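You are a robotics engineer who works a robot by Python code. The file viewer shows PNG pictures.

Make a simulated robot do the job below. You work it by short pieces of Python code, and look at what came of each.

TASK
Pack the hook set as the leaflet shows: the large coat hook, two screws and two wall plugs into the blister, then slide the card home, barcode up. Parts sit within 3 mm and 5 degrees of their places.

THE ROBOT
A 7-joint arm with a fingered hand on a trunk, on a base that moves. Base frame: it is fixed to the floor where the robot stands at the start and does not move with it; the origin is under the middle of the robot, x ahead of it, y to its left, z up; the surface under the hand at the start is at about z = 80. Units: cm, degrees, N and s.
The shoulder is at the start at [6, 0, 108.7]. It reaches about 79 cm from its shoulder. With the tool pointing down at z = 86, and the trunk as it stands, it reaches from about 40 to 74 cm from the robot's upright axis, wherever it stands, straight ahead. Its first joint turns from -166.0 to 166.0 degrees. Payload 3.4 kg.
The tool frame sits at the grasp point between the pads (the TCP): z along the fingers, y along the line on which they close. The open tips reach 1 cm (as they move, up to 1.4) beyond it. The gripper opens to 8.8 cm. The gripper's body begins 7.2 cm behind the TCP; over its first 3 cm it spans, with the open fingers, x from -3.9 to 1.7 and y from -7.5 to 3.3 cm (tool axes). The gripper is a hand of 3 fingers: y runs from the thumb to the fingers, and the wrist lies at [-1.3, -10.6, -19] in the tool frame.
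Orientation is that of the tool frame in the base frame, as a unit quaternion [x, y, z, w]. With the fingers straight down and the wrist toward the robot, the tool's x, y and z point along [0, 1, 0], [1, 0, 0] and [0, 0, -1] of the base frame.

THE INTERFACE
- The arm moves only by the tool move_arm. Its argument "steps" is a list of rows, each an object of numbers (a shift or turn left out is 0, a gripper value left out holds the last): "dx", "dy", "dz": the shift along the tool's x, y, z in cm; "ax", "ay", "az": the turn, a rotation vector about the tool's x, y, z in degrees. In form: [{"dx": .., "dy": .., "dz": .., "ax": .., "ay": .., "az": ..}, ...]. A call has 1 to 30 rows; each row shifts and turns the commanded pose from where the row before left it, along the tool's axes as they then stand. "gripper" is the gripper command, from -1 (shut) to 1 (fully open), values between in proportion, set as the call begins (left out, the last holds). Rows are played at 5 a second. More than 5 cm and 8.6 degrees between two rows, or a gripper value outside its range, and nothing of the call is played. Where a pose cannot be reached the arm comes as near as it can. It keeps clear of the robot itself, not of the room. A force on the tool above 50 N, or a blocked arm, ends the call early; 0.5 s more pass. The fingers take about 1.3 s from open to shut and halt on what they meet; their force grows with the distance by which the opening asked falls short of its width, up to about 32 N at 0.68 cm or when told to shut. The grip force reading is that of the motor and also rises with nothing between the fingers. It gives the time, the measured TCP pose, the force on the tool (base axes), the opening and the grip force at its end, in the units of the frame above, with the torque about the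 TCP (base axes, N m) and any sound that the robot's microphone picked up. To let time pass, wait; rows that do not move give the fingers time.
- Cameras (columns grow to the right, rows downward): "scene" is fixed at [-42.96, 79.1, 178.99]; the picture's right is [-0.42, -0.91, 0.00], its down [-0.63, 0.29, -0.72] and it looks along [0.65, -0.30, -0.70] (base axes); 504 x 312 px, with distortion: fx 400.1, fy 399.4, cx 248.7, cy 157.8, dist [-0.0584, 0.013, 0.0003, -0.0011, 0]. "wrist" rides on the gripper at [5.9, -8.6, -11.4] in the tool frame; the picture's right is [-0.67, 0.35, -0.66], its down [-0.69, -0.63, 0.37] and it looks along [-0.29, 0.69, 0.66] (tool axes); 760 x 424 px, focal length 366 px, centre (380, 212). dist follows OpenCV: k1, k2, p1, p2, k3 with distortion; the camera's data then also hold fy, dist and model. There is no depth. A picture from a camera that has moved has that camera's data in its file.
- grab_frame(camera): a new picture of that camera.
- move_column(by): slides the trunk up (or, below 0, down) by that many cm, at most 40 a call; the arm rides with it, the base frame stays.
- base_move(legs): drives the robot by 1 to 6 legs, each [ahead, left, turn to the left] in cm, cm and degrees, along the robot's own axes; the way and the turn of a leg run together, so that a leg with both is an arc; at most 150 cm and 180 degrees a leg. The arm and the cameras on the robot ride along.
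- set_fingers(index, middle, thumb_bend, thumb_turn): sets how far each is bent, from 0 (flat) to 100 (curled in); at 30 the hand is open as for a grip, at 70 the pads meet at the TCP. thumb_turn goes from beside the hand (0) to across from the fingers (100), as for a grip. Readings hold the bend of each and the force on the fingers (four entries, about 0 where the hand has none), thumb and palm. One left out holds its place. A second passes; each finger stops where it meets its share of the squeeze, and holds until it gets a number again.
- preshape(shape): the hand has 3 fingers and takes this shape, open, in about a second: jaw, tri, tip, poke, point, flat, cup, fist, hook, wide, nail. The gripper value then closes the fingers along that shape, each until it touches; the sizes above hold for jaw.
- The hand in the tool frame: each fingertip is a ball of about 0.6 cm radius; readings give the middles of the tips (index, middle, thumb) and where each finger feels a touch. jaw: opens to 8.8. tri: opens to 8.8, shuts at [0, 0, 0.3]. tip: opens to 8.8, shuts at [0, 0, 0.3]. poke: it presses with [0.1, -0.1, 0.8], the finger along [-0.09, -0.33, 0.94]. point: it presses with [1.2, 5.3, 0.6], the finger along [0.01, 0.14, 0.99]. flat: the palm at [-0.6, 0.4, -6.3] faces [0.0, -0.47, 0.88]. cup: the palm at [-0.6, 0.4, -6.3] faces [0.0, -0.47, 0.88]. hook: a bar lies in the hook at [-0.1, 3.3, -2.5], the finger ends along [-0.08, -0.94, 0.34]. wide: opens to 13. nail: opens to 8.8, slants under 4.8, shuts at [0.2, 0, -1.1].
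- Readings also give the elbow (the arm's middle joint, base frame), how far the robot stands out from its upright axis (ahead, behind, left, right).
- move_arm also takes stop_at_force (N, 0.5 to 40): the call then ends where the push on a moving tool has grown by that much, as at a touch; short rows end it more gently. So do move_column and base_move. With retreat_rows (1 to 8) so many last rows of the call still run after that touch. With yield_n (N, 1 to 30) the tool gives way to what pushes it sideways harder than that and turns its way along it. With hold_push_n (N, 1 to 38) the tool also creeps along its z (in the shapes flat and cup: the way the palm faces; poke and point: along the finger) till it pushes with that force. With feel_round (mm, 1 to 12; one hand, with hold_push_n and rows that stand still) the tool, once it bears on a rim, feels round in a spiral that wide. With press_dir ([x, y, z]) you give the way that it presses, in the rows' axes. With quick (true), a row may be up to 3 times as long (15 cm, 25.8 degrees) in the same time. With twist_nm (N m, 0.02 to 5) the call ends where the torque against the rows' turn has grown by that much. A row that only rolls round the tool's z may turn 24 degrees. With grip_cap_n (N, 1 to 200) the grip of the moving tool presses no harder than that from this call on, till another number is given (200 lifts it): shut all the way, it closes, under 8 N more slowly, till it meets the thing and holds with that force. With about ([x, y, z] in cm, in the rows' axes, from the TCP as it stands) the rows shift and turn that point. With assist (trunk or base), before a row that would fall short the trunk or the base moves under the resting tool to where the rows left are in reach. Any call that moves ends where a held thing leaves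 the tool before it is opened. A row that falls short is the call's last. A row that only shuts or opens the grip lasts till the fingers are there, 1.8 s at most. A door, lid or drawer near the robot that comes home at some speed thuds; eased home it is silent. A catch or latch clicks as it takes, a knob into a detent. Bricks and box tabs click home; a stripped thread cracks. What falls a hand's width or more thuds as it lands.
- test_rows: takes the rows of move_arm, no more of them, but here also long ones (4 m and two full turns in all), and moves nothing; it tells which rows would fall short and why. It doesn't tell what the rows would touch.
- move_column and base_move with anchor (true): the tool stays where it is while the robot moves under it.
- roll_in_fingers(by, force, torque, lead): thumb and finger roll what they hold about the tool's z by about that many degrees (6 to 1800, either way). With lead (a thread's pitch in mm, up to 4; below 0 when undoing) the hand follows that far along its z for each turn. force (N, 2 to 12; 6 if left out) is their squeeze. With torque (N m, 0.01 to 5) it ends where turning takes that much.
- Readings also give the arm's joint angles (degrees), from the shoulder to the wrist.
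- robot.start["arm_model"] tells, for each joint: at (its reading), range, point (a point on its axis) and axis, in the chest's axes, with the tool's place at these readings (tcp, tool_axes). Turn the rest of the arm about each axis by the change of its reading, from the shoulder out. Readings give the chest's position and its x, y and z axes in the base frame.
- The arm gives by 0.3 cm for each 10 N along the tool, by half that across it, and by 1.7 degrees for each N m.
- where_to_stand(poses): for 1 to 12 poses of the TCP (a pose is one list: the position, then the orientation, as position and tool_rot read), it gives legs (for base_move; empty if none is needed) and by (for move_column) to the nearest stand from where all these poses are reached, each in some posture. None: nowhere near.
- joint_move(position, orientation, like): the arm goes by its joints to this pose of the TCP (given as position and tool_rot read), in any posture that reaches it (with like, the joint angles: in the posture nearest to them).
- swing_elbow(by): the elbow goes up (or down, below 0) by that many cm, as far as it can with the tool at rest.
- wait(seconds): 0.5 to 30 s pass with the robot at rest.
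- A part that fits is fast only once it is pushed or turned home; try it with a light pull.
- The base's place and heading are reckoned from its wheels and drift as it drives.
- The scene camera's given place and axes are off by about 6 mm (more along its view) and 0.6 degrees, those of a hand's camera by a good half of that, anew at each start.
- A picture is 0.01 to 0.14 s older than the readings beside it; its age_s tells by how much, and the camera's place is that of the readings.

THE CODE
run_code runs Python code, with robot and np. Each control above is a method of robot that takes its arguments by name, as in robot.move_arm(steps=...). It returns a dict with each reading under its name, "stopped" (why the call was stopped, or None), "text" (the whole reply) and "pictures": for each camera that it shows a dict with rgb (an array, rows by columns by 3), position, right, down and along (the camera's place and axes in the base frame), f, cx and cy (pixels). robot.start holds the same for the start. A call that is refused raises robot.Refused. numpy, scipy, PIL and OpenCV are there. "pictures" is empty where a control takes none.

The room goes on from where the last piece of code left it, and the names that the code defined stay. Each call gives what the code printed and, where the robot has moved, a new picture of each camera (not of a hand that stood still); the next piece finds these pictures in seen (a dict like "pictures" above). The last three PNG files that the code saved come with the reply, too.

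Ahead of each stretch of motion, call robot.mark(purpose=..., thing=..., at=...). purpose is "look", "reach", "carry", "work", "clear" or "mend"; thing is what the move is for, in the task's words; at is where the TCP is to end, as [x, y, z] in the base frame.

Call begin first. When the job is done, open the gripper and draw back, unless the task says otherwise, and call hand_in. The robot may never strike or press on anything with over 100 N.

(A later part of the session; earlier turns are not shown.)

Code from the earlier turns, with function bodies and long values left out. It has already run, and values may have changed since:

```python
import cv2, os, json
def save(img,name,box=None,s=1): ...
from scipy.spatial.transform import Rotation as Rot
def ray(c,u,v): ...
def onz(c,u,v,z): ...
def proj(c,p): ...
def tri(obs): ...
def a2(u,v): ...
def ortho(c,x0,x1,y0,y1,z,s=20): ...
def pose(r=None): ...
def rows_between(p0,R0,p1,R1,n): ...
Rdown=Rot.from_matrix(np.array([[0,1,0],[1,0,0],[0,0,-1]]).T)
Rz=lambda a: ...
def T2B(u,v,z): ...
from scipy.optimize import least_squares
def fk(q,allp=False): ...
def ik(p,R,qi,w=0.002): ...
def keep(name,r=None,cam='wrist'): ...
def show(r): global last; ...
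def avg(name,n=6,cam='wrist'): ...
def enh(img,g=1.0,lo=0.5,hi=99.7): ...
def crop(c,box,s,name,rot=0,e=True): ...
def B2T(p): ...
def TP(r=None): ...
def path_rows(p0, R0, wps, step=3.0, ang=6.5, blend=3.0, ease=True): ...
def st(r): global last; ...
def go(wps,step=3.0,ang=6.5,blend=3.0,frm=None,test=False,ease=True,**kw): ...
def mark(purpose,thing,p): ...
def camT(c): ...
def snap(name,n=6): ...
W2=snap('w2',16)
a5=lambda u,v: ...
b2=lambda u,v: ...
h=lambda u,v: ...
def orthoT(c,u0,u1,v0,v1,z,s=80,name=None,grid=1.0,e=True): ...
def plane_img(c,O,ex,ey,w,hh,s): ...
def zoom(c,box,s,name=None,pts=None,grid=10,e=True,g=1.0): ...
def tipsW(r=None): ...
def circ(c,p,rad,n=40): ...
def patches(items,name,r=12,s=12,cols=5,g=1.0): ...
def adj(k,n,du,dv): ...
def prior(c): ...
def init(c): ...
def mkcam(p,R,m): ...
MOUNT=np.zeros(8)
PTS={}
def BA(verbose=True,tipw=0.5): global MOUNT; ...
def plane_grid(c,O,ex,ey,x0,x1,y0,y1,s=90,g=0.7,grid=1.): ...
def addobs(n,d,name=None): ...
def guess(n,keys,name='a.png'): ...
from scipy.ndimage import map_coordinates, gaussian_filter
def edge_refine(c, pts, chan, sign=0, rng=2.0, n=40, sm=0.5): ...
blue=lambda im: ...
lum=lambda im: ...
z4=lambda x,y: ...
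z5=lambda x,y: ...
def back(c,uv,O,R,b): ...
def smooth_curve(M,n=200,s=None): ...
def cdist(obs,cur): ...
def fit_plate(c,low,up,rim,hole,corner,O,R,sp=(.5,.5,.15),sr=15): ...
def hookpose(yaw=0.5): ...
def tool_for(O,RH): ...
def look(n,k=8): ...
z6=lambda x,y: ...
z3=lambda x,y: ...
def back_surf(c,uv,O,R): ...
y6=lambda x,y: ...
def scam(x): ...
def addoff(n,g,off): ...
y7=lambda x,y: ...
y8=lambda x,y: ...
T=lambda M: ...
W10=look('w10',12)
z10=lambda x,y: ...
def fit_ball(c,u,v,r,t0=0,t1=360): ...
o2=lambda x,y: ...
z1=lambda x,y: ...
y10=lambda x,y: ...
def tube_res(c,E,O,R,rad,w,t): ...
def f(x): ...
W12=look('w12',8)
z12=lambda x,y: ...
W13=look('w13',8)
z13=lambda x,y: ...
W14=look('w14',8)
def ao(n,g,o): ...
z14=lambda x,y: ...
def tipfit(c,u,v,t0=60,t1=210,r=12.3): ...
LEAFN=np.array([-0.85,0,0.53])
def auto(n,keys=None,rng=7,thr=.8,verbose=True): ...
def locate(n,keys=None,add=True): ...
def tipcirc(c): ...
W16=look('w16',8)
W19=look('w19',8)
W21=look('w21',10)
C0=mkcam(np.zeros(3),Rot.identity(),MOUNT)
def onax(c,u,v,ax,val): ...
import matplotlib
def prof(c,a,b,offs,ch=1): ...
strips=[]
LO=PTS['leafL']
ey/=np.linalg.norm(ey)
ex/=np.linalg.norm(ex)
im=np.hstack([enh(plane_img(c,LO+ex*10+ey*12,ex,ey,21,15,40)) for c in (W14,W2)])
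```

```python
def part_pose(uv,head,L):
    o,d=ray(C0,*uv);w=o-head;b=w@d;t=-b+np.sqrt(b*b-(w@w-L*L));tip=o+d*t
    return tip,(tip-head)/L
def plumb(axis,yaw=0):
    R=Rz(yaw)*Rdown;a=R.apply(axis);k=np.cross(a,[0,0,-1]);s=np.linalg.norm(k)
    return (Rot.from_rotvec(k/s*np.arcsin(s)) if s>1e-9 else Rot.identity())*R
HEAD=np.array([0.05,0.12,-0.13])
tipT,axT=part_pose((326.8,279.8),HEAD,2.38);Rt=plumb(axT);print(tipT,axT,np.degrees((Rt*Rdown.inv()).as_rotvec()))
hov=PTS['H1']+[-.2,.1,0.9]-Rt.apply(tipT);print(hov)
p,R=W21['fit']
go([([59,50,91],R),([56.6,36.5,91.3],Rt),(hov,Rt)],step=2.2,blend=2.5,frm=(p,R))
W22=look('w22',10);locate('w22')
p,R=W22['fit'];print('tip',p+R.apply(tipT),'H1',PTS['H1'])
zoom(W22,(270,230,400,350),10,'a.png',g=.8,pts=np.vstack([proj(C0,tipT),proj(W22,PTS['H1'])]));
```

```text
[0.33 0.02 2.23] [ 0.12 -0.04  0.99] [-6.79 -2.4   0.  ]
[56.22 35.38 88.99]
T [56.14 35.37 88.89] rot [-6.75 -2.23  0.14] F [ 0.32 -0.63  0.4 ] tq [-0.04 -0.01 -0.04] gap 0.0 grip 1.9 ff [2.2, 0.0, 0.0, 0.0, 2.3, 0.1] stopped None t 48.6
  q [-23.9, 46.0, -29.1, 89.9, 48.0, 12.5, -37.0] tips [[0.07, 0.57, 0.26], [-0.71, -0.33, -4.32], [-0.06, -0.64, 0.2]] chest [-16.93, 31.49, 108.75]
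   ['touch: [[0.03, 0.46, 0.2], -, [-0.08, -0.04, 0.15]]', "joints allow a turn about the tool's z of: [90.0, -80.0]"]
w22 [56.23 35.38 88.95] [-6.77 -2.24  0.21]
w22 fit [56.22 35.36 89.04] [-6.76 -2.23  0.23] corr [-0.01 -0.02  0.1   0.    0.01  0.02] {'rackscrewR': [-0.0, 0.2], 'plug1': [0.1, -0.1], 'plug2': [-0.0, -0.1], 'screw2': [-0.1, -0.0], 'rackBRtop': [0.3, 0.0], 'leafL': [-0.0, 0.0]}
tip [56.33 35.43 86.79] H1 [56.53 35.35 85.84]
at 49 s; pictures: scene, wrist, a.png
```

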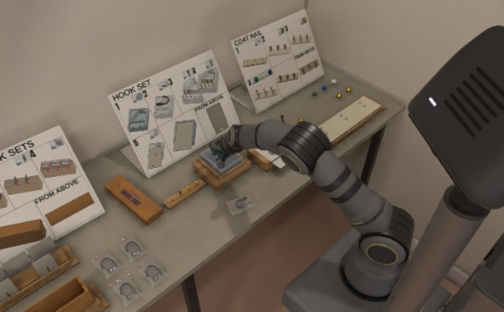

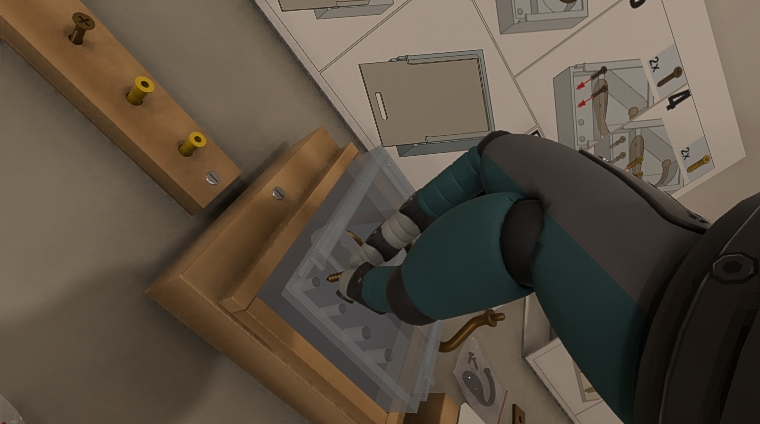

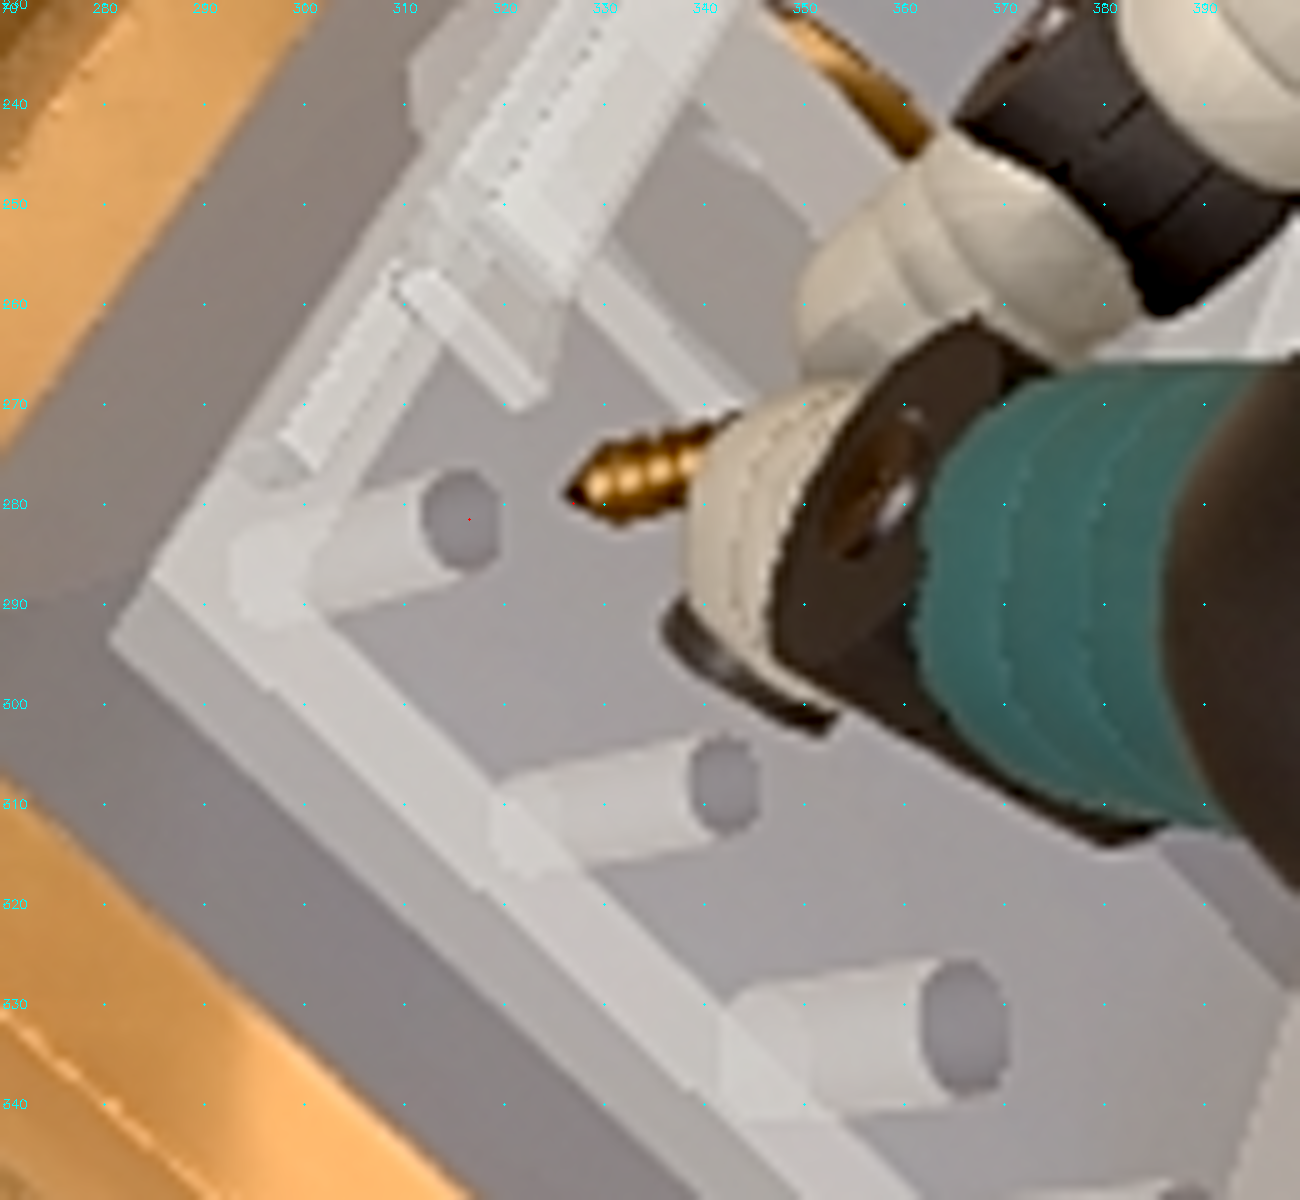

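```python
def holefit(c,k,rad,t0=-100,t1=100):
    # centre of a socket mouth from its whole outline
    X=PTS[k];t=np.linspace(0,2*np.pi,14);ring=lambda X,r,t:proj(c,X+r*np.c_[np.cos(t),np.sin(t),0*t])
    e=edge_refine(c,ring(X,rad,t),lum,n=48,rng=1.8);Q=np.array([onz(c,u,v,X[2]) for u,v in e])
    s=least_squares(lambda x:np.hypot(Q[:,0]-x[0],Q[:,1]-x[1])-x[2],[X[0],X[1],rad],loss='soft_l1',f_scale=.01)
    return proj(c,[s.x[0],s.x[1],X[2]])[0],s.x
for k,rad in (('H1',.25),('H2',.25),('H3',.35),('H4',.35)):
    uv,x=holefit(W22,k,rad);print(k,uv,x);addobs('w22',{k:uv})
BA(['H1','H2','H3','H4','screw2','plug1','plug2'],tipw=.6);C0=mkcam(np.zeros(3),Rot.identity(),MOUNT)
tipT,axT=part_pose((326.1,278.8),HEAD,2.38);p,R=W22['fit'];print(tipT,p+R.apply(tipT),R.apply(axT))
tgt=PTS['H1']+[0,0,0.12]-R.apply(tipT)
go([(tgt+[0,0,.45],R),(tgt,R)],step=.3,blend=.2,frm=(p,R),stop_at_force=3)
W23=look('w23',10);locate('w23')
p,R=W23['fit'];print('tip',p+R.apply(tipT),'H1',PTS['H1'])
zoom(W23,(290,245,370,325),14,'a.png',g=.9,pts=np.vstack([proj(C0,tipT),proj(W23,PTS['H1']),proj(W23,PTS['H2'])]));
```

```text
H1 [315.73 281.55] [56.5  35.38  0.25]
H2 [341.99 308.02] [56.52 33.38  0.25]
H3 [366.01 332.34] [56.54 31.4   0.34]
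H4 [388.32 354.72] [56.56 29.41  0.35]
cost 42.5 mount [-0.2  -0.04 -0.02 -0.29  0.07 -0.46  0.   -0.03] sd [0.07 0.12 0.14 0.13 0.11 0.1 ]
w1 [-0.03 -0.04 -0.02 -0.09  0.04 -0.03] [ 33.86  41.04 108.05]
w10 [ 0.01 -0.03 -0.04  0.09  0.02  0.04] [57.4  32.82 92.84]
w12 [-0.01  0.    0.04 -0.   -0.   -0.  ] [61.05 30.98 86.69]
w13 [ 0.    0.03  0.01 -0.04  0.04 -0.07] [61.13 29.92 86.23]
w14 [-0.04 -0.02 -0.    0.03 -0.02 -0.02] [59.57 33.36 91.46]
w15 [-0.   -0.02  0.04 -0.01 -0.01 -0.  ] [58.54 52.01 86.58]
w16 [-0.04 -0.05  0.    0.    0.04 -0.03] [59.47 53.29 82.63]
w17 [-0.    0.03  0.01  0.02  0.02 -0.04] [59.4  53.35 82.66]
w18 [-0.    0.03  0.01  0.01  0.03 -0.04] [59.41 53.36 82.67]
w19 [ 0.04  0.03 -0.    0.02  0.    0.01] [59.45 52.97 82.68]
w2 [-0.03  0.02 -0.1  -0.03  0.03  0.05] [56.45 30.43 94.23]
w20 [ 0.05  0.03  0.   -0.02  0.02  0.01] [59.44 52.96 82.67]
w21 [-0.01  0.02 -0.04  0.08 -0.07  0.04] [59.43 53.13 85.24]
w22 [ 0.   -0.03  0.1  -0.03  0.04  0.04] [56.24 35.36 89.05]
w3 [-0.    0.01 -0.01 -0.04  0.01  0.01] [43.59 54.9  88.39]
w4 [ 0.03 -0.02  0.02  0.06 -0.04  0.01] [43.83 56.8  82.29]
w6 [-0.    0.04 -0.01 -0.05 -0.05 -0.  ] [60.19 34.08 90.79]
w7 [-0.03  0.01  0.06  0.02 -0.02 -0.02] [59.72 34.32 88.68]
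w8 [ 0.07 -0.06 -0.06 -0.11  0.02  0.03] [59.89 34.01 88.09]
plug2 [59.43 43.6  82.85] [0.12 0.08 0.14] [(0.0, 0.2), (0.2, 0.1), (0.1, 0.1), (0.0, -0.2), (-0.2, -0.0), (0.1, -0.1), (-0.1, 0.1), (0.2, 0.0), (-0.1, -0.2), (0.2, 0.1), (0.2, -0.0), (0.1, -0.1), (-0.0, 0.0), (-0.0, -0.0), (-0.1, -0.1), (-0.2, -0.0)]
plug1 [59.4  46.8  82.85] [0.12 0.08 0.14] [(0.0, 0.1), (-0.1, 0.1), (0.0, 0.0), (-0.0, -0.0), (0.1, -0.1), (-0.1, -0.1)]
screw2 [59.35 49.98 82.86] [0.12 0.08 0.14] [(0.3, 0.0), (-0.0, 0.0), (-0.2, 0.0), (0.1, -0.1)]
H1 [56.53 35.35 85.82] [0.12 0.08 0.14] [(-0.0, -0.0), (-0.1, -0.0), (0.0, 0.0), (0.1, 0.0), (0.1, 0.0)]
H2 [56.56 33.35 85.82] [0.12 0.08 0.14] [(-0.1, 0.1), (-0.0, 0.1), (-0.0, -0.2), (0.1, 0.1), (0.1, -0.0)]
H3 [56.57 31.36 85.82] [0.12 0.08 0.14] [(-0.2, 0.1), (0.1, -0.1), (-0.0, 0.0), (0.0, -0.0)]
H4 [56.6  29.37 85.82] [0.12 0.09 0.14] [(-0.0, 0.1), (0.0, -0.1)]
tips [(0.7, -2.5), (-2.6, -0.2), (1.5, 0.0), (0.2, 1.4), (0.6, 1.1), (-0.5, 0.0)]
[0.39 0.03 2.22] [56.35 35.48 86.8 ] [ 0.    0.02 -1.  ]
T [56.38 35.34 88.09] rot [-6.81 -2.13  0.04] F [-0.26  0.19 -0.2 ] tq [0.   0.   0.01] gap 0.0 grip 2.1 ff [2.1, 0.1, 0.0, 0.0, 2.2, 0.0] stopped None t 50.0
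  q [-23.7, 47.2, -29.2, 89.4, 51.4, 12.3, -39.8] tips [[0.07, 0.57, 0.26], [-0.71, -0.33, -4.32], [-0.06, -0.64, 0.2]] chest [-16.92, 31.49, 108.57]
   ['touch: [[0.01, 0.4, 0.25], -, [0.03, -0.05, 0.17]]', "joints allow a turn about the tool's z of: [90.0, -80.0]"]
w23 [56.42 35.28 88.12] [-6.79 -2.16  0.15]
w23 fit [56.35 35.26 88.17] [-6.79 -2.17  0.21] corr [-0.07 -0.02  0.04 -0.01 -0.01  0.07] {'rackscrewR': [-0.0, 0.3], 'plug1': [-0.0, -0.1], 'plug2': [-0.1, -0.1], 'rackBRtop': [0.3, 0.0], 'leafL': [-0.0, -0.1]}
tip [56.47 35.38 85.92] H1 [56.53 35.35 85.82]
at 50 s; pictures: scene, wrist, a.png
```

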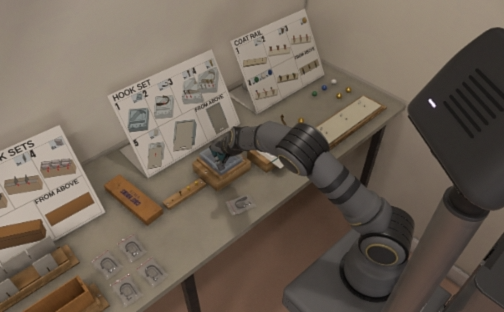

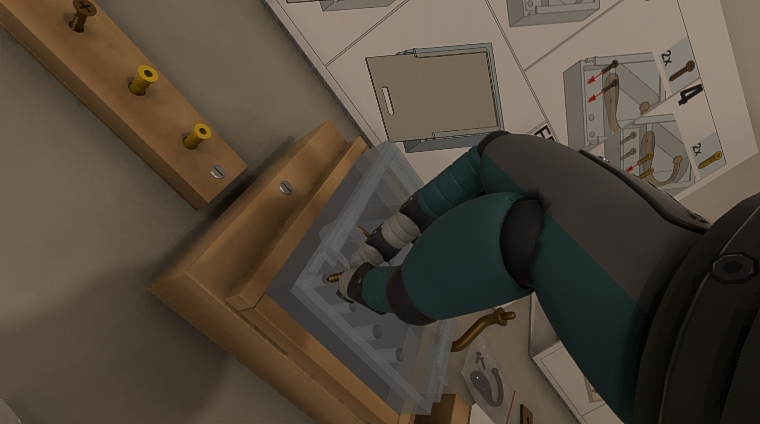

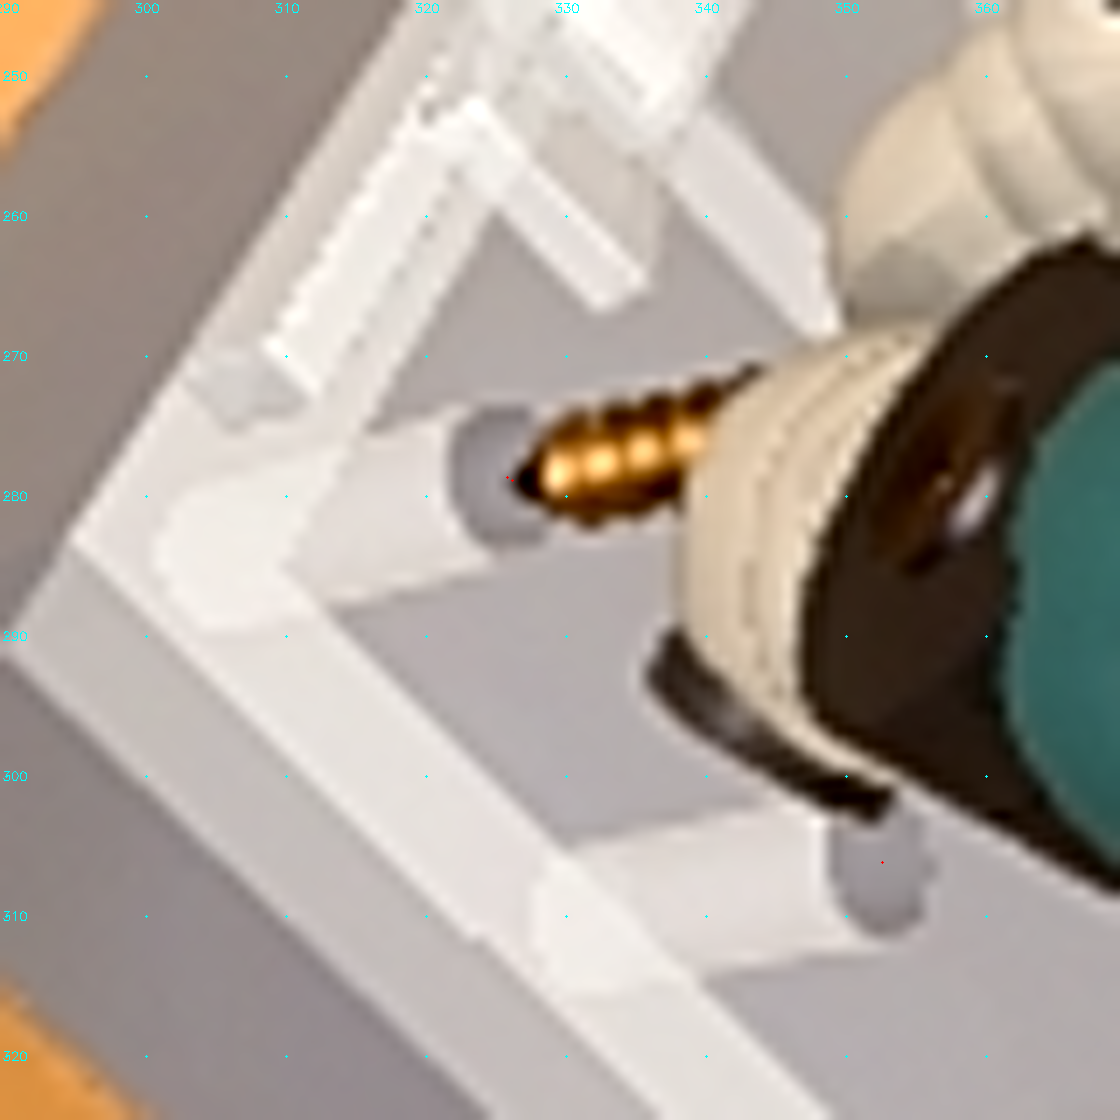

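```python
go([(p+[.06,-.03,-.2],R),(p+[.06,-.03,-.62],R)],step=.2,blend=.05,frm=(p,R),stop_at_force=3)
W24=look('w24',10);locate('w24')
p,R=W24['fit'];print('tip',p+R.apply(tipT),'H1',PTS['H1'])
zoom(W24,(290,245,370,325),14,'a.png',g=.9,pts=np.vstack([proj(C0,tipT),proj(W24,PTS['H1']),proj(W24,PTS['H2'])]));
```

```text
T [56.45 35.3  87.64] rot [-6.81 -2.13  0.04] F [-0.38 -0.19 -0.3 ] tq [-0.02 -0.03  0.  ] gap 0.0 grip 1.8 ff [2.3, 0.1, 0.0, 0.1, 2.3, 0.0] stopped None t 51.3
  q [-22.9, 48.0, -28.3, 88.8, 51.6, 11.7, -40.3] tips [[0.07, 0.57, 0.26], [-0.71, -0.33, -4.32], [-0.06, -0.64, 0.2]] chest [-16.92, 31.5, 108.57]
   ['touch: [[0.02, 0.42, 0.22], -, [0.03, -0.17, 0.15]]', "joints allow a turn about the tool's z of: [90.0, -80.0]"]
w24 [56.45 35.26 87.65] [-6.79 -2.18  0.11]
w24 fit [56.47 35.18 87.65] [-6.83 -2.15  0.18] corr [ 0.02 -0.07 -0.01 -0.04  0.04  0.07] {'rackscrewR': [-0.0, 0.1], 'plug1': [0.0, 0.0], 'plug2': [-0.1, -0.1], 'rackBRtop': [0.4, -0.0], 'leafL': [-0.2, -0.0]}
tip [56.59 35.3  85.4 ] H1 [56.53 35.35 85.82]
at 51 s; pictures: scene, wrist, a.png
```

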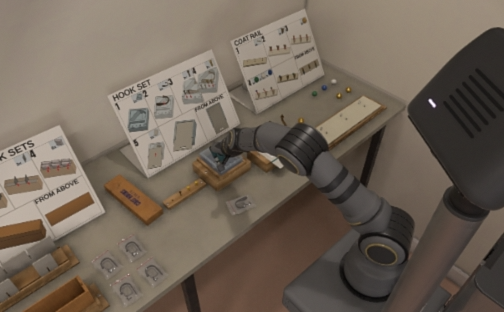

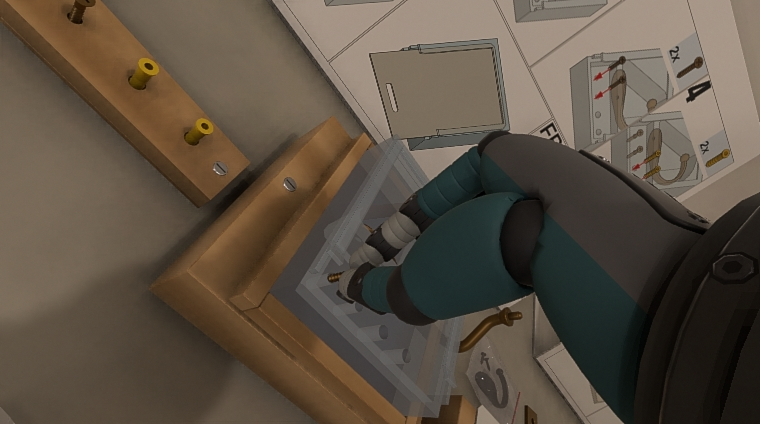

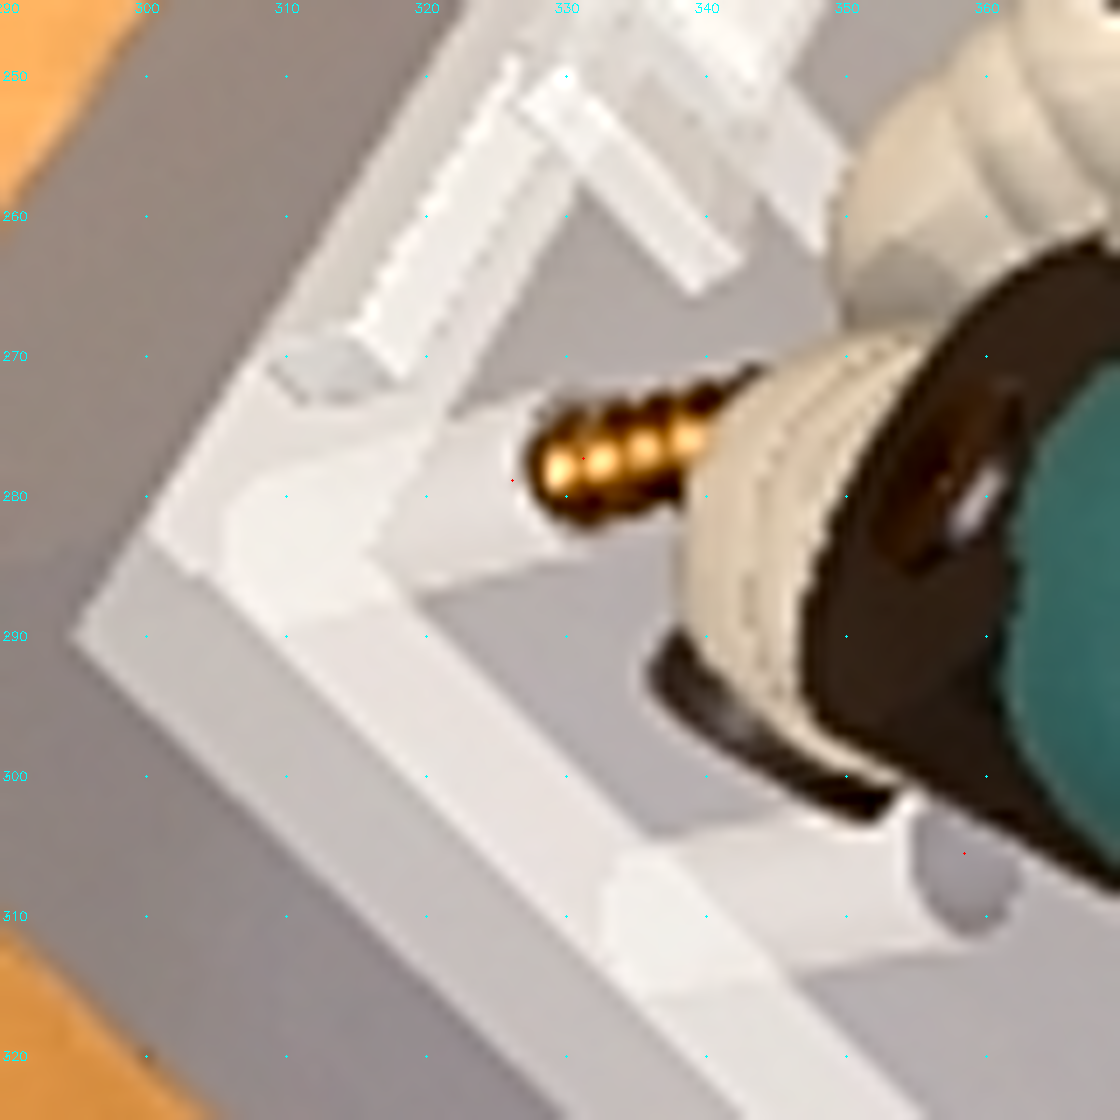

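```python
go([(p+[0,.02,-.27],R)],step=.15,frm=(p,R),stop_at_force=3)
mark('clear','first screw',p+[0,0,3])
r=robot.move_arm(steps=[{}],gripper=-0.77);st(r)
W25=look('w25',6);locate('w25')
zoom(W25,(290,235,390,325),12,'a.png',g=.9,grid=0);
```

```text
T [56.33 35.28 87.36] rot [-6.81 -2.13  0.04] F [ 0.41 -0.03  1.4 ] tq [ 0.   -0.02  0.01] gap 0.0 grip 2.2 ff [2.3, 0.0, 0.1, 0.1, 2.1, 0.0] stopped None t 52.1
  q [-22.3, 48.0, -27.4, 89.2, 51.8, 11.0, -40.8] tips [[0.07, 0.57, 0.26], [-0.71, -0.33, -4.32], [-0.06, -0.64, 0.2]] chest [-16.92, 31.5, 108.57]
   ['touch: [[-0.03, 0.24, 0.22], -, [-0.07, -0.1, 0.09]]', "joints allow a turn about the tool's z of: [90.0, -80.0]"]
T [56.38 35.25 87.36] rot [-6.81 -2.13  0.04] F [2.81 0.25 0.5 ] tq [ 0.05 -0.01  0.01] gap 1.0 grip 0.0 ff [0.1, 0.1, 0.0, 0.1, 2.0, 0.0] stopped None t 53.5
  q [-22.3, 48.0, -27.5, 89.1, 51.7, 11.0, -40.8] tips [[0.17, 1.0, 0.41], [-0.67, -0.29, -4.21], [-0.03, -1.0, 0.2]] chest [-16.9, 31.5, 108.57]
   ['mean force: [0.21, 0.33, 0.08]', 'touch: [-, -, [-0.01, -1.72, 0.36]]', "joints allow a turn about the tool's z of: [90.0, -80.0]"]
w25 [56.44 35.22 87.37] [-6.81 -2.18  0.13]
w25 fit [56.42 35.16 87.38] [-6.85 -2.15  0.22] corr [-0.02 -0.05  0.   -0.04  0.03  0.09] {'rackscrewR': [-0.0, 0.2], 'plug1': [-0.0, -0.0], 'plug2': [-0.1, 0.0], 'rackBRtop': [0.3, -0.2], 'leafL': [-0.1, -0.0]}
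at 54 s; pictures: scene, wrist, a.png
```

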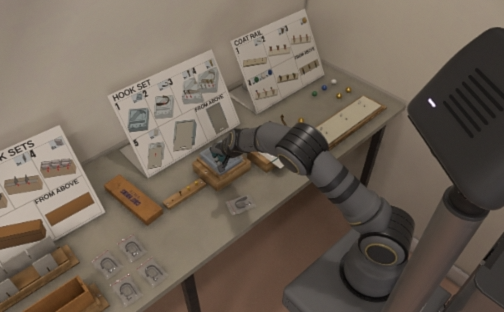

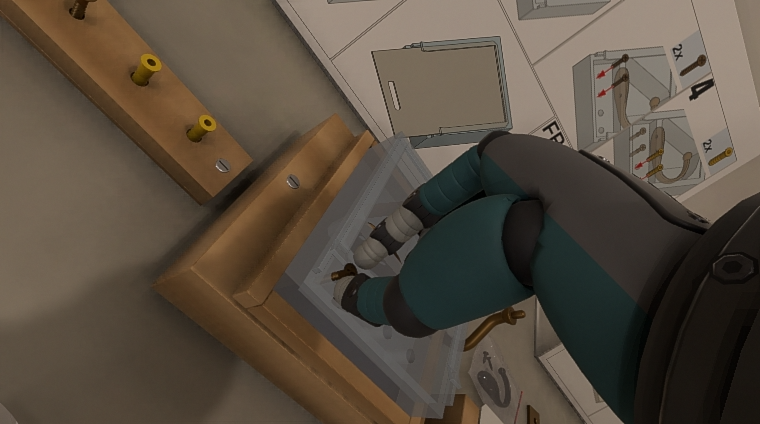

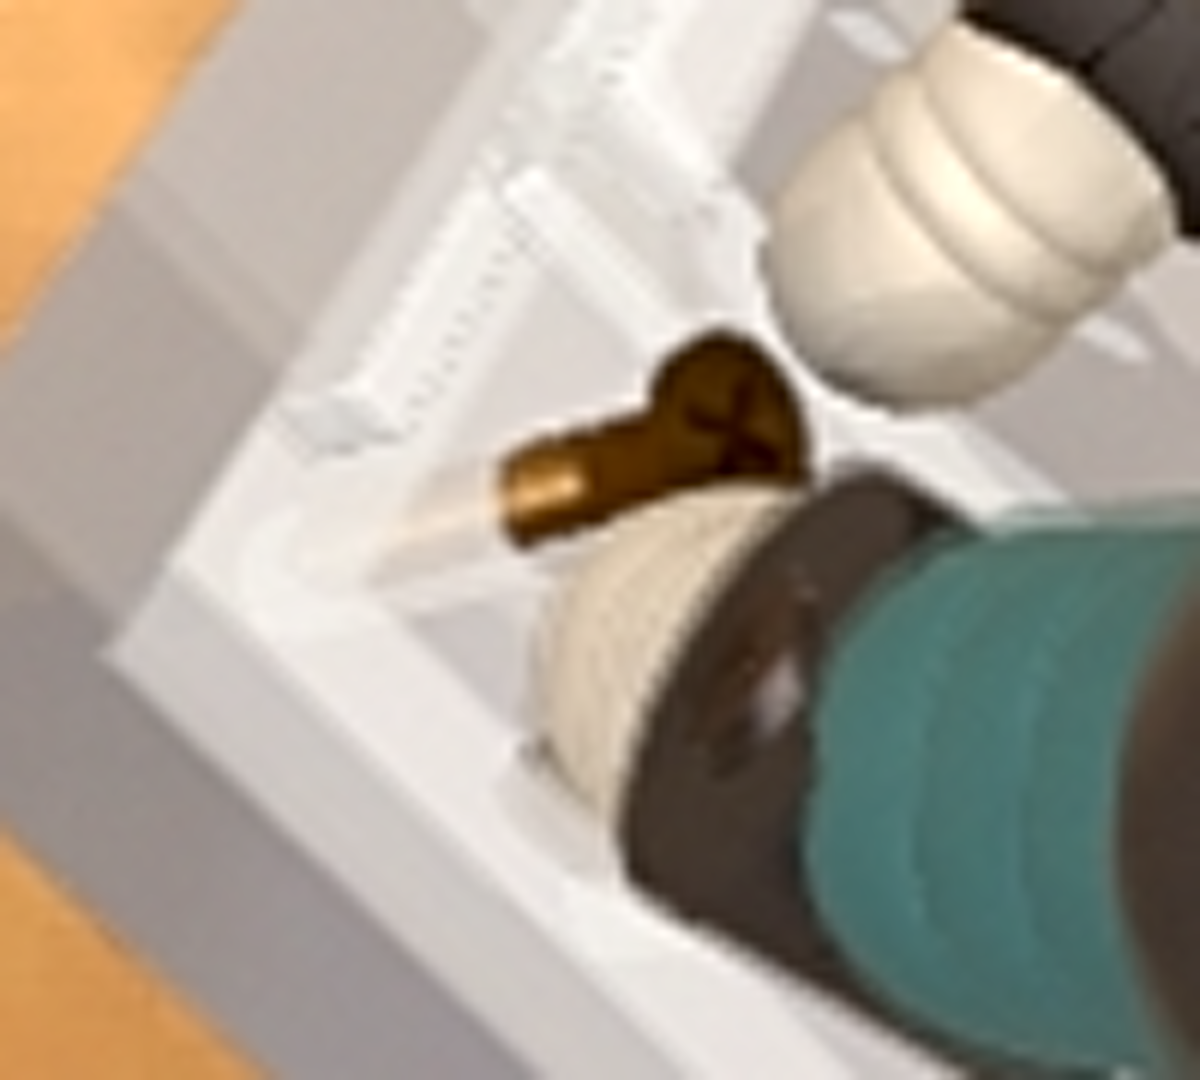

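```python
p,R=W25['fit'];print([onz(W25,351,270.4,z) for z in (86.6,86.7,86.8)])
mid=np.array([56.6,36.5,91.0])
go([(p+[.1,0,1.6],R),(mid,Rdown)],step=1.2,ang=4,blend=1,frm=(p,R))
W26=look('w26',8);locate('w26')
zoom(W26,(230,250,350,370),10,'a.png',g=.9,pts=proj(W26,[PTS[k] for k in('H1','H2','H3')]));
```

```text
[array([56.7 , 35.23, 86.6 ]), array([56.62, 35.3 , 86.7 ]), array([56.53, 35.36, 86.8 ])]
T [56.46 36.48 91.04] rot [-0.05 -0.32 -0.3 ] F [-0.13 -0.06  0.9 ] tq [-0.01 -0.03  0.  ] gap 1.06 grip 0.1 ff [0.1, 0.1, 0.0, 0.1, 0.0, 0.1] stopped None t 55.7
  q [-22.5, 44.5, -29.8, 87.0, 51.2, 20.7, -36.7] tips [[0.19, 1.05, 0.37], [-0.71, -0.32, -4.07], [-0.01, -1.22, 0.15]] chest [-16.93, 31.49, 108.57]
   ["joints allow a turn about the tool's z of: [90.0, -80.0]"]
w26 [56.49 36.48 91.04] [-0.1  -0.39 -0.28]
w26 fit [56.51 36.48 91.  ] [-0.18 -0.38 -0.14] corr [ 0.02 -0.01 -0.04 -0.09  0.01  0.15] {'plug1': [-0.0, 0.1], 'plug2': [-0.3, -0.0], 'screw2': [-0.0, -0.0], 'H4': [0.1, -0.9], 'rackBRtop': [0.0, 0.2], 'nestBLtop': [0.2, 0.5], 'leafL': [0.1, -0.1]}
at 56 s; pictures: scene, wrist, a.png
```

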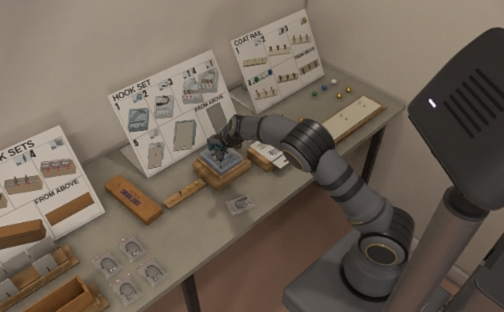

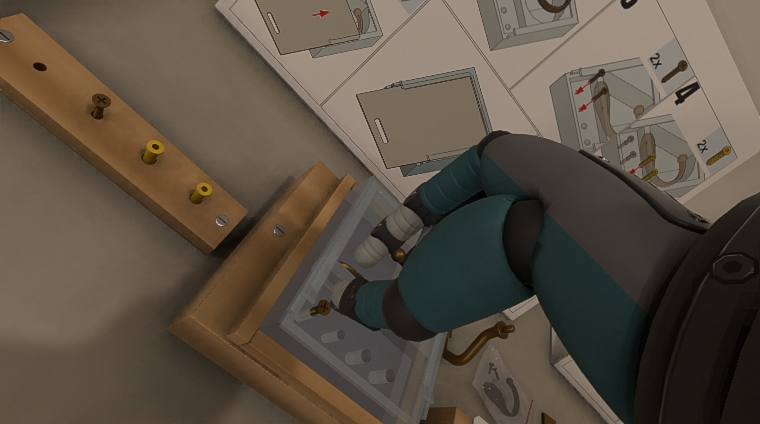

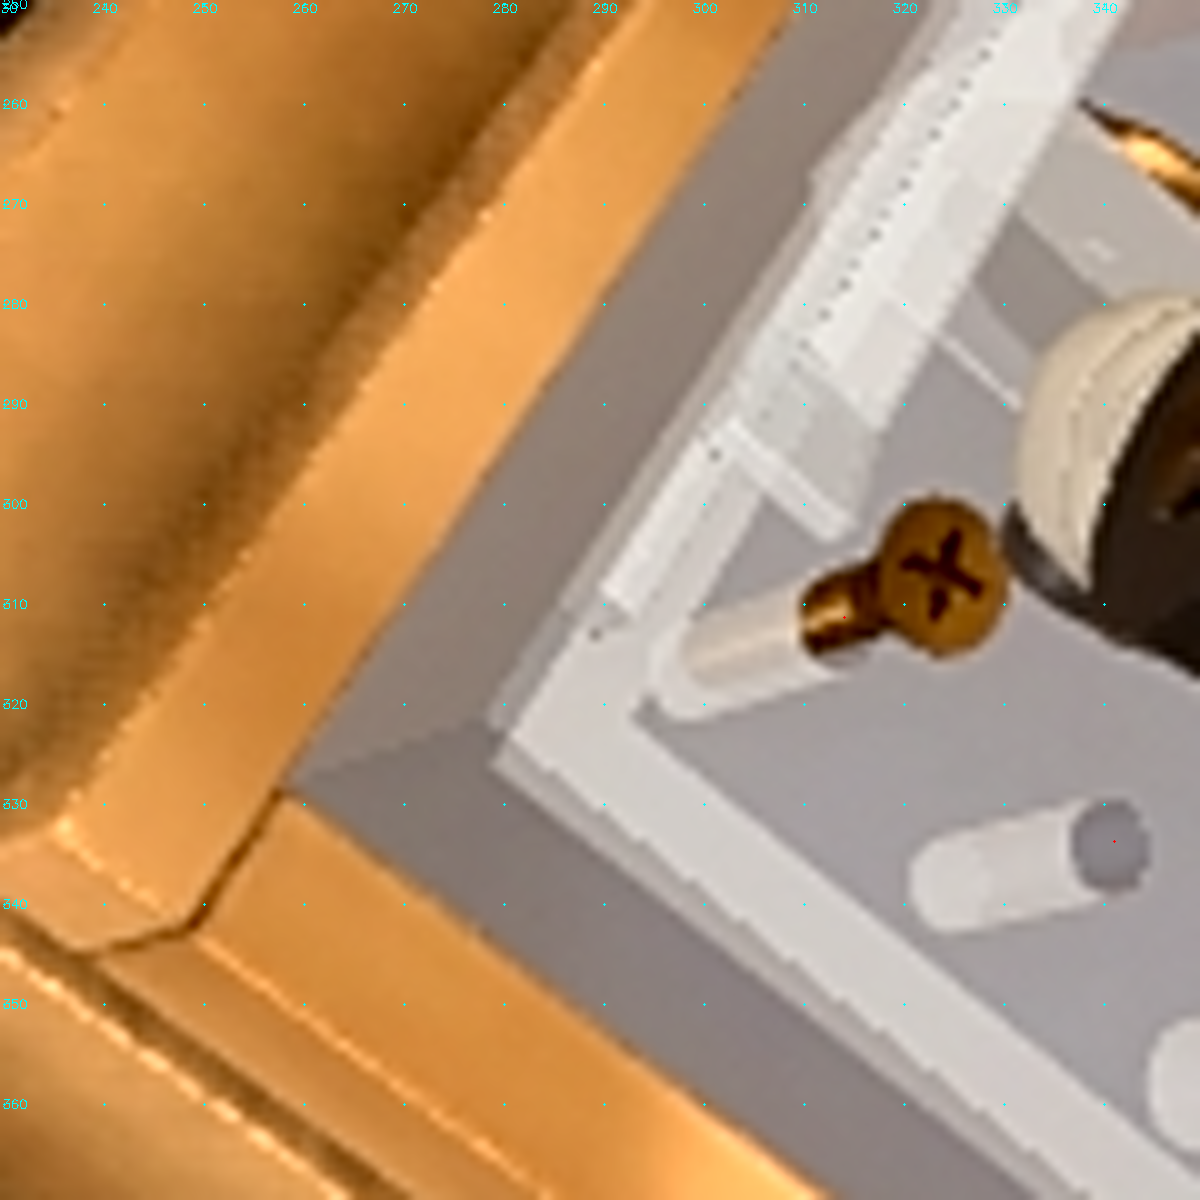

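```python
print(tri([(W25,351,270.4),(W26,323.8,307.2)]),holefit(W26,'H2',.25))
G=PTS['screw2']+[-.04,-.05,-.15]
mark('reach','second screw',G)
go([([58.5,46,89.5],Rdown),(G+[0,0,2.5],Rdown),(G+[0,0,.9],Rdown)],step=2.0,blend=2,frm=W26['fit'],gripper=-0.62)
W27=look('w27',8);p,R=locate('w27');print('screw in tool',R.inv().apply(PTS['screw2']-p))
zoom(W27,(300,220,420,340),9,'a.png',g=.7,pts=np.vstack([tipcirc(W27),proj(W27,PTS['screw2'])]));
```

```text
(array([56.46, 35.43, 86.9 ]), [array([-0.1, -0.4]), array([0.1, 0.3])]) (array([340.52, 334.21]), array([56.51, 33.36,  0.25]))
T [59.26 50.06 83.48] rot [ 0.   0.  -0.3] F [-0.22 -0.03 -0.3 ] tq [ 0.01  0.03 -0.01] gap 1.66 grip 0.2 ff [0.1, 0.0, 0.1, 0.1, 0.1, 0.0] stopped None t 58.3
  q [-37.3, 66.6, -37.1, 67.1, 46.4, 21.8, -8.3] tips [[0.12, 1.37, 0.39], [-0.71, -0.32, -4.07], [0.05, -1.47, 0.21]] chest [-16.93, 31.53, 108.57]
   ["joints allow a turn about the tool's z of: [50.0, -60.0]"]
w27 [59.29 50.06 83.46] [ 0.09  0.04 -0.23]
w27 fit [59.38 49.99 83.49] [ 0.15 -0.04 -0.22] corr [ 0.09 -0.07  0.03  0.06 -0.09  0.02] {'nestscrew': [-0.1, 0.1], 'rackscrewR': [-0.0, -0.2], 'rackBRtop': [0.2, 0.3], 'leafH': [-0.1, -0.4], 'boxB': [0.2, 0.0]}
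screw in tool [-0.01 -0.03  0.63]
at 58 s; pictures: scene, wrist, a.png
```

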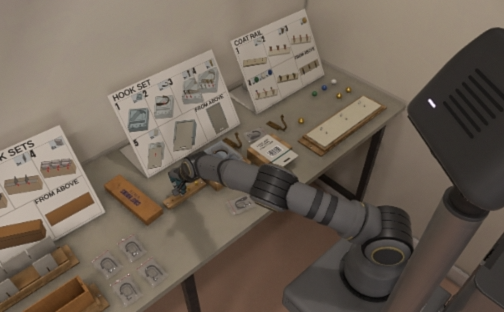

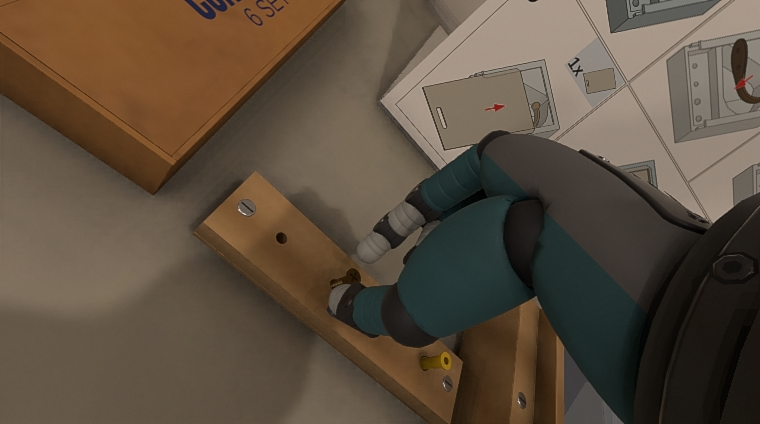

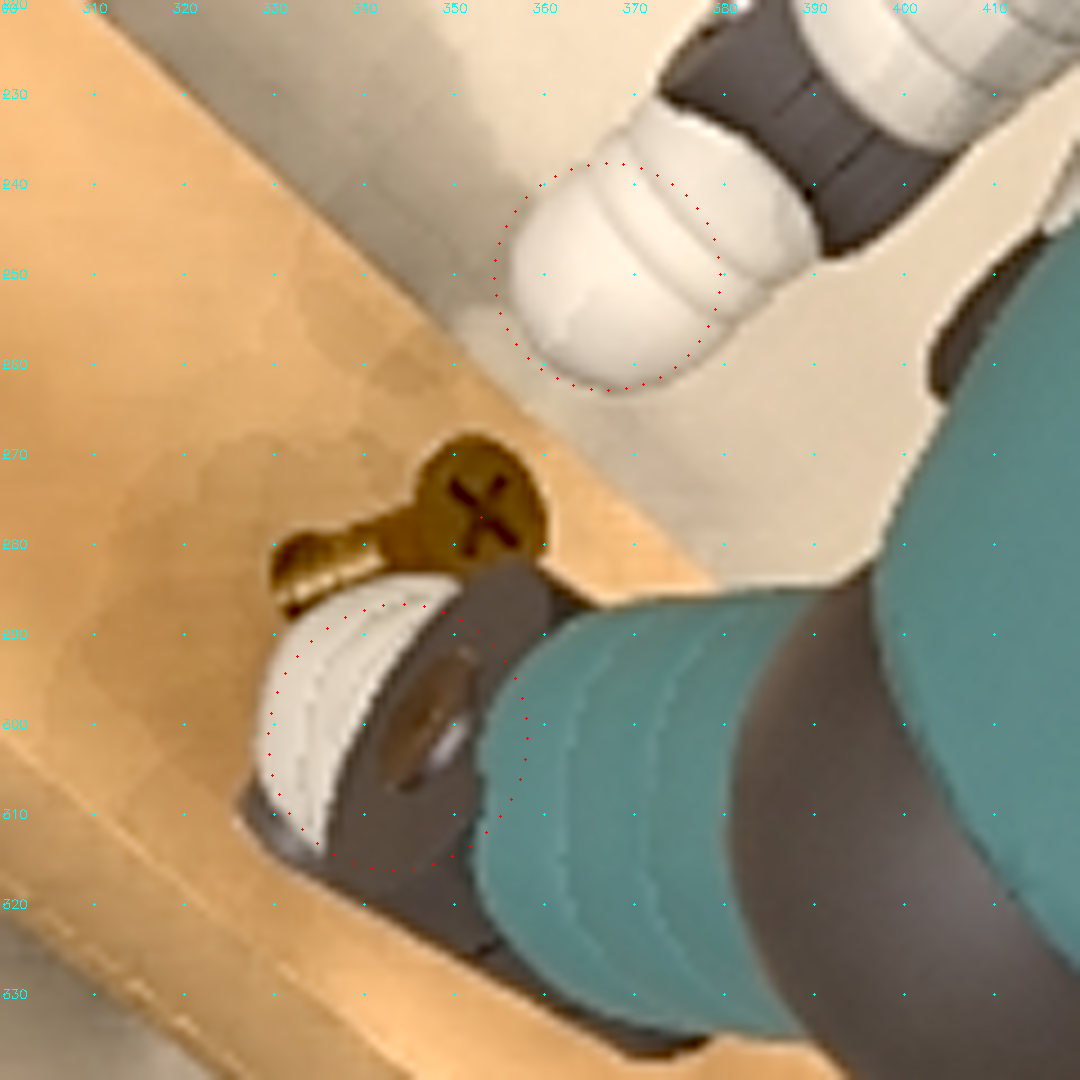

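```python
go([(p+[-.06,-.08,-.79],R)],step=.4,frm=(p,R))
W28=look('w28',8);p,R=locate('w28');print('screw in tool',R.inv().apply(PTS['screw2']-p))
zoom(W28,(300,220,420,340),9,'a.png',g=.7,pts=np.vstack([tipcirc(W28),proj(W28,PTS['screw2'])]));
```

```text
T [59.35 50.06 82.73] rot [ 0.16 -0.03 -0.23] F [-0.48  0.15 -0.8 ] tq [ 0.04 -0.01 -0.01] gap 1.66 grip 0.1 ff [0.1, 0.1, 0.0, 0.0, 0.0, 0.0] stopped None t 59.1
  q [-36.8, 67.4, -36.3, 66.8, 46.6, 21.0, -8.6] tips [[0.12, 1.37, 0.39], [-0.71, -0.32, -4.07], [0.05, -1.47, 0.21]] chest [-16.93, 31.53, 108.57]
   ["joints allow a turn about the tool's z of: [50.0, -60.0]"]
w28 [59.4  49.99 82.74] [ 0.17 -0.02 -0.16]
w28 fit [59.35 49.95 82.68] [ 0.22 -0.06 -0.16] corr [-0.05 -0.04 -0.06  0.05 -0.05 -0.01] {'nestscrew': [-0.1, 0.1], 'rackscrewR': [0.1, -0.1], 'plug2': [-0.1, -0.1], 'rackBRtop': [0.1, 0.3], 'leafG': [0.0, 0.1], 'leafH': [-0.2, -0.3], 'boxB': [0.1, 0.1]}
screw in tool [ 0.03 -0.   -0.18]
at 59 s; pictures: scene, wrist, a.png
```

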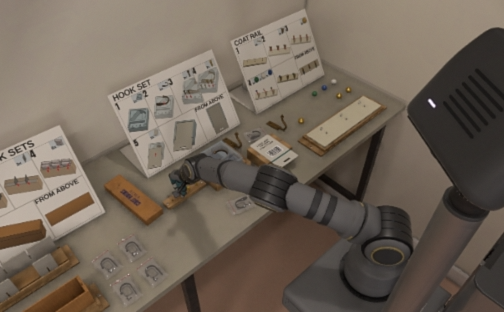

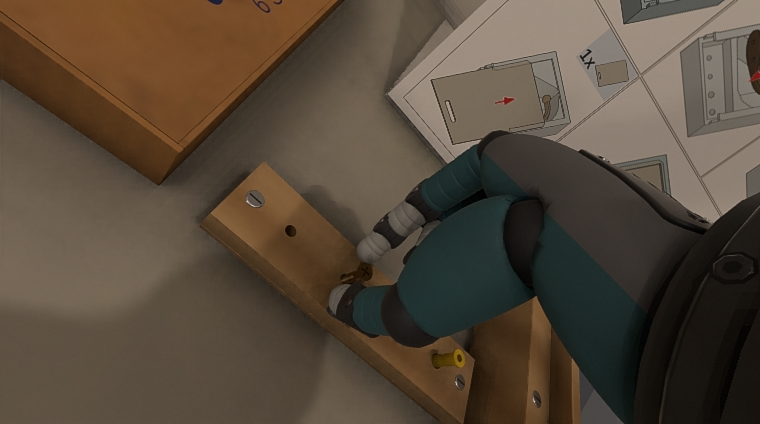

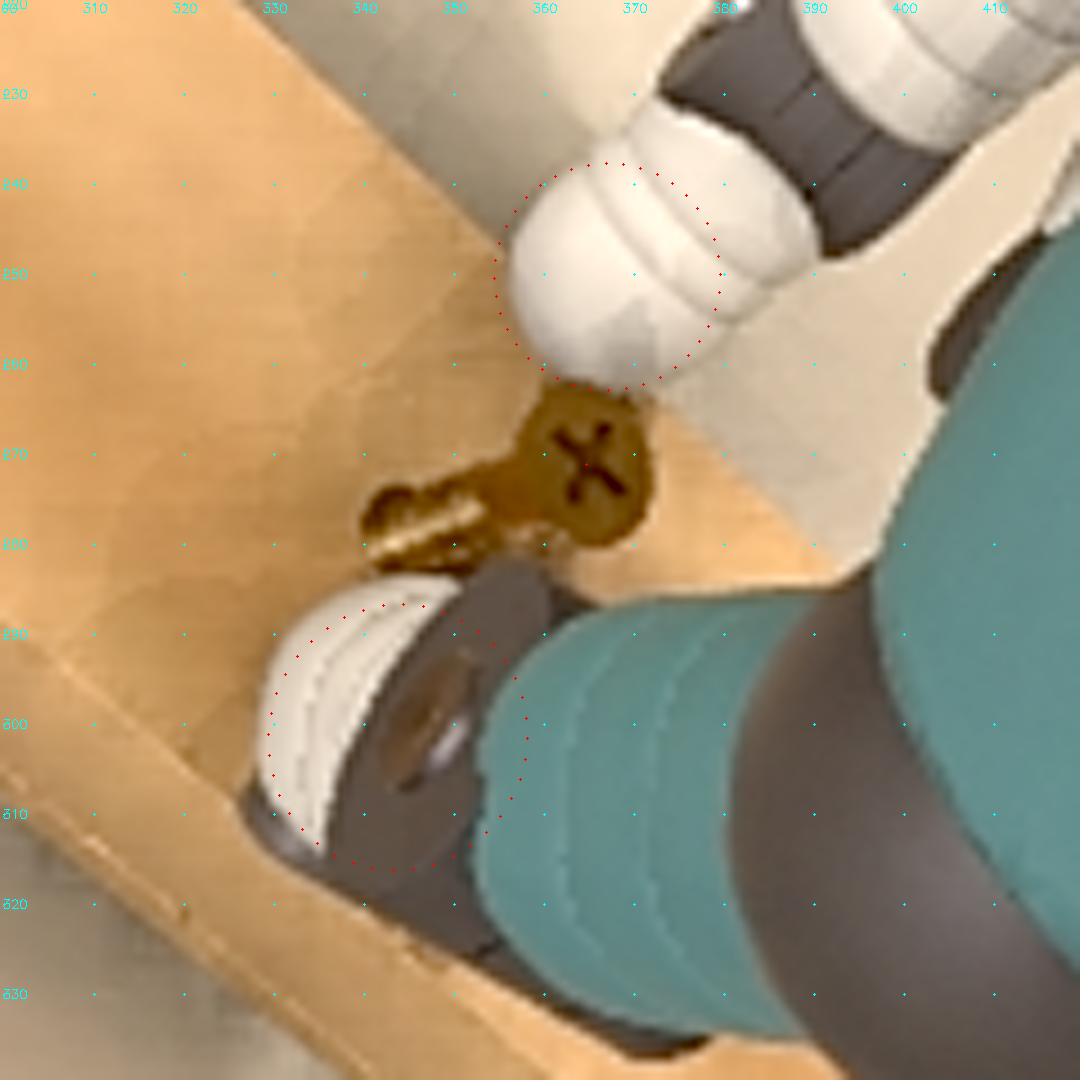

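```python
r=robot.move_arm(steps=[{},{},{}],gripper=-1,grip_cap_n=2);st(r)
W29=look('w29',6);p,R=locate('w29')
zoom(W29,(300,220,420,340),9,'a.png',g=.7,pts=tipcirc(W29));
```

```text
T [59.39 50.03 82.71] rot [ 0.16 -0.03 -0.23] F [ 0.75  0.7  -0.9 ] tq [-0.04 -0.02 -0.01] gap 0.05 grip 1.7 ff [2.2, 0.0, 0.0, 0.1, 1.4, 0.0] stopped None t 60.4
  q [-36.8, 67.5, -36.3, 66.7, 46.6, 21.0, -8.6] tips [[0.12, 0.5, 0.41], [-0.68, -0.3, -4.22], [-0.05, -0.93, 0.23]] chest [-16.92, 31.53, 108.57]
   ['mean force: [0.21, -0.06, 0.02]', 'touch: [[0.04, 0.1, 0.26], -, [-0.14, -0.43, -0.11]]', "joints allow a turn about the tool's z of: [50.0, -60.0]"]
w29 [59.44 49.95 82.72] [ 0.17 -0.02 -0.16]
w29 fit [59.41 49.91 82.66] [ 0.22 -0.1  -0.18] corr [-0.03 -0.04 -0.06  0.05 -0.08 -0.02] {'nestscrew': [-0.1, 0.1], 'rackscrewR': [-0.0, -0.2], 'plug2': [-0.2, -0.1], 'rackBRtop': [0.3, 0.4], 'leafG': [0.1, 0.1], 'leafH': [-0.4, -0.4], 'boxB': [0.1, 0.1]}
at 60 s; pictures: scene, wrist, a.png
```

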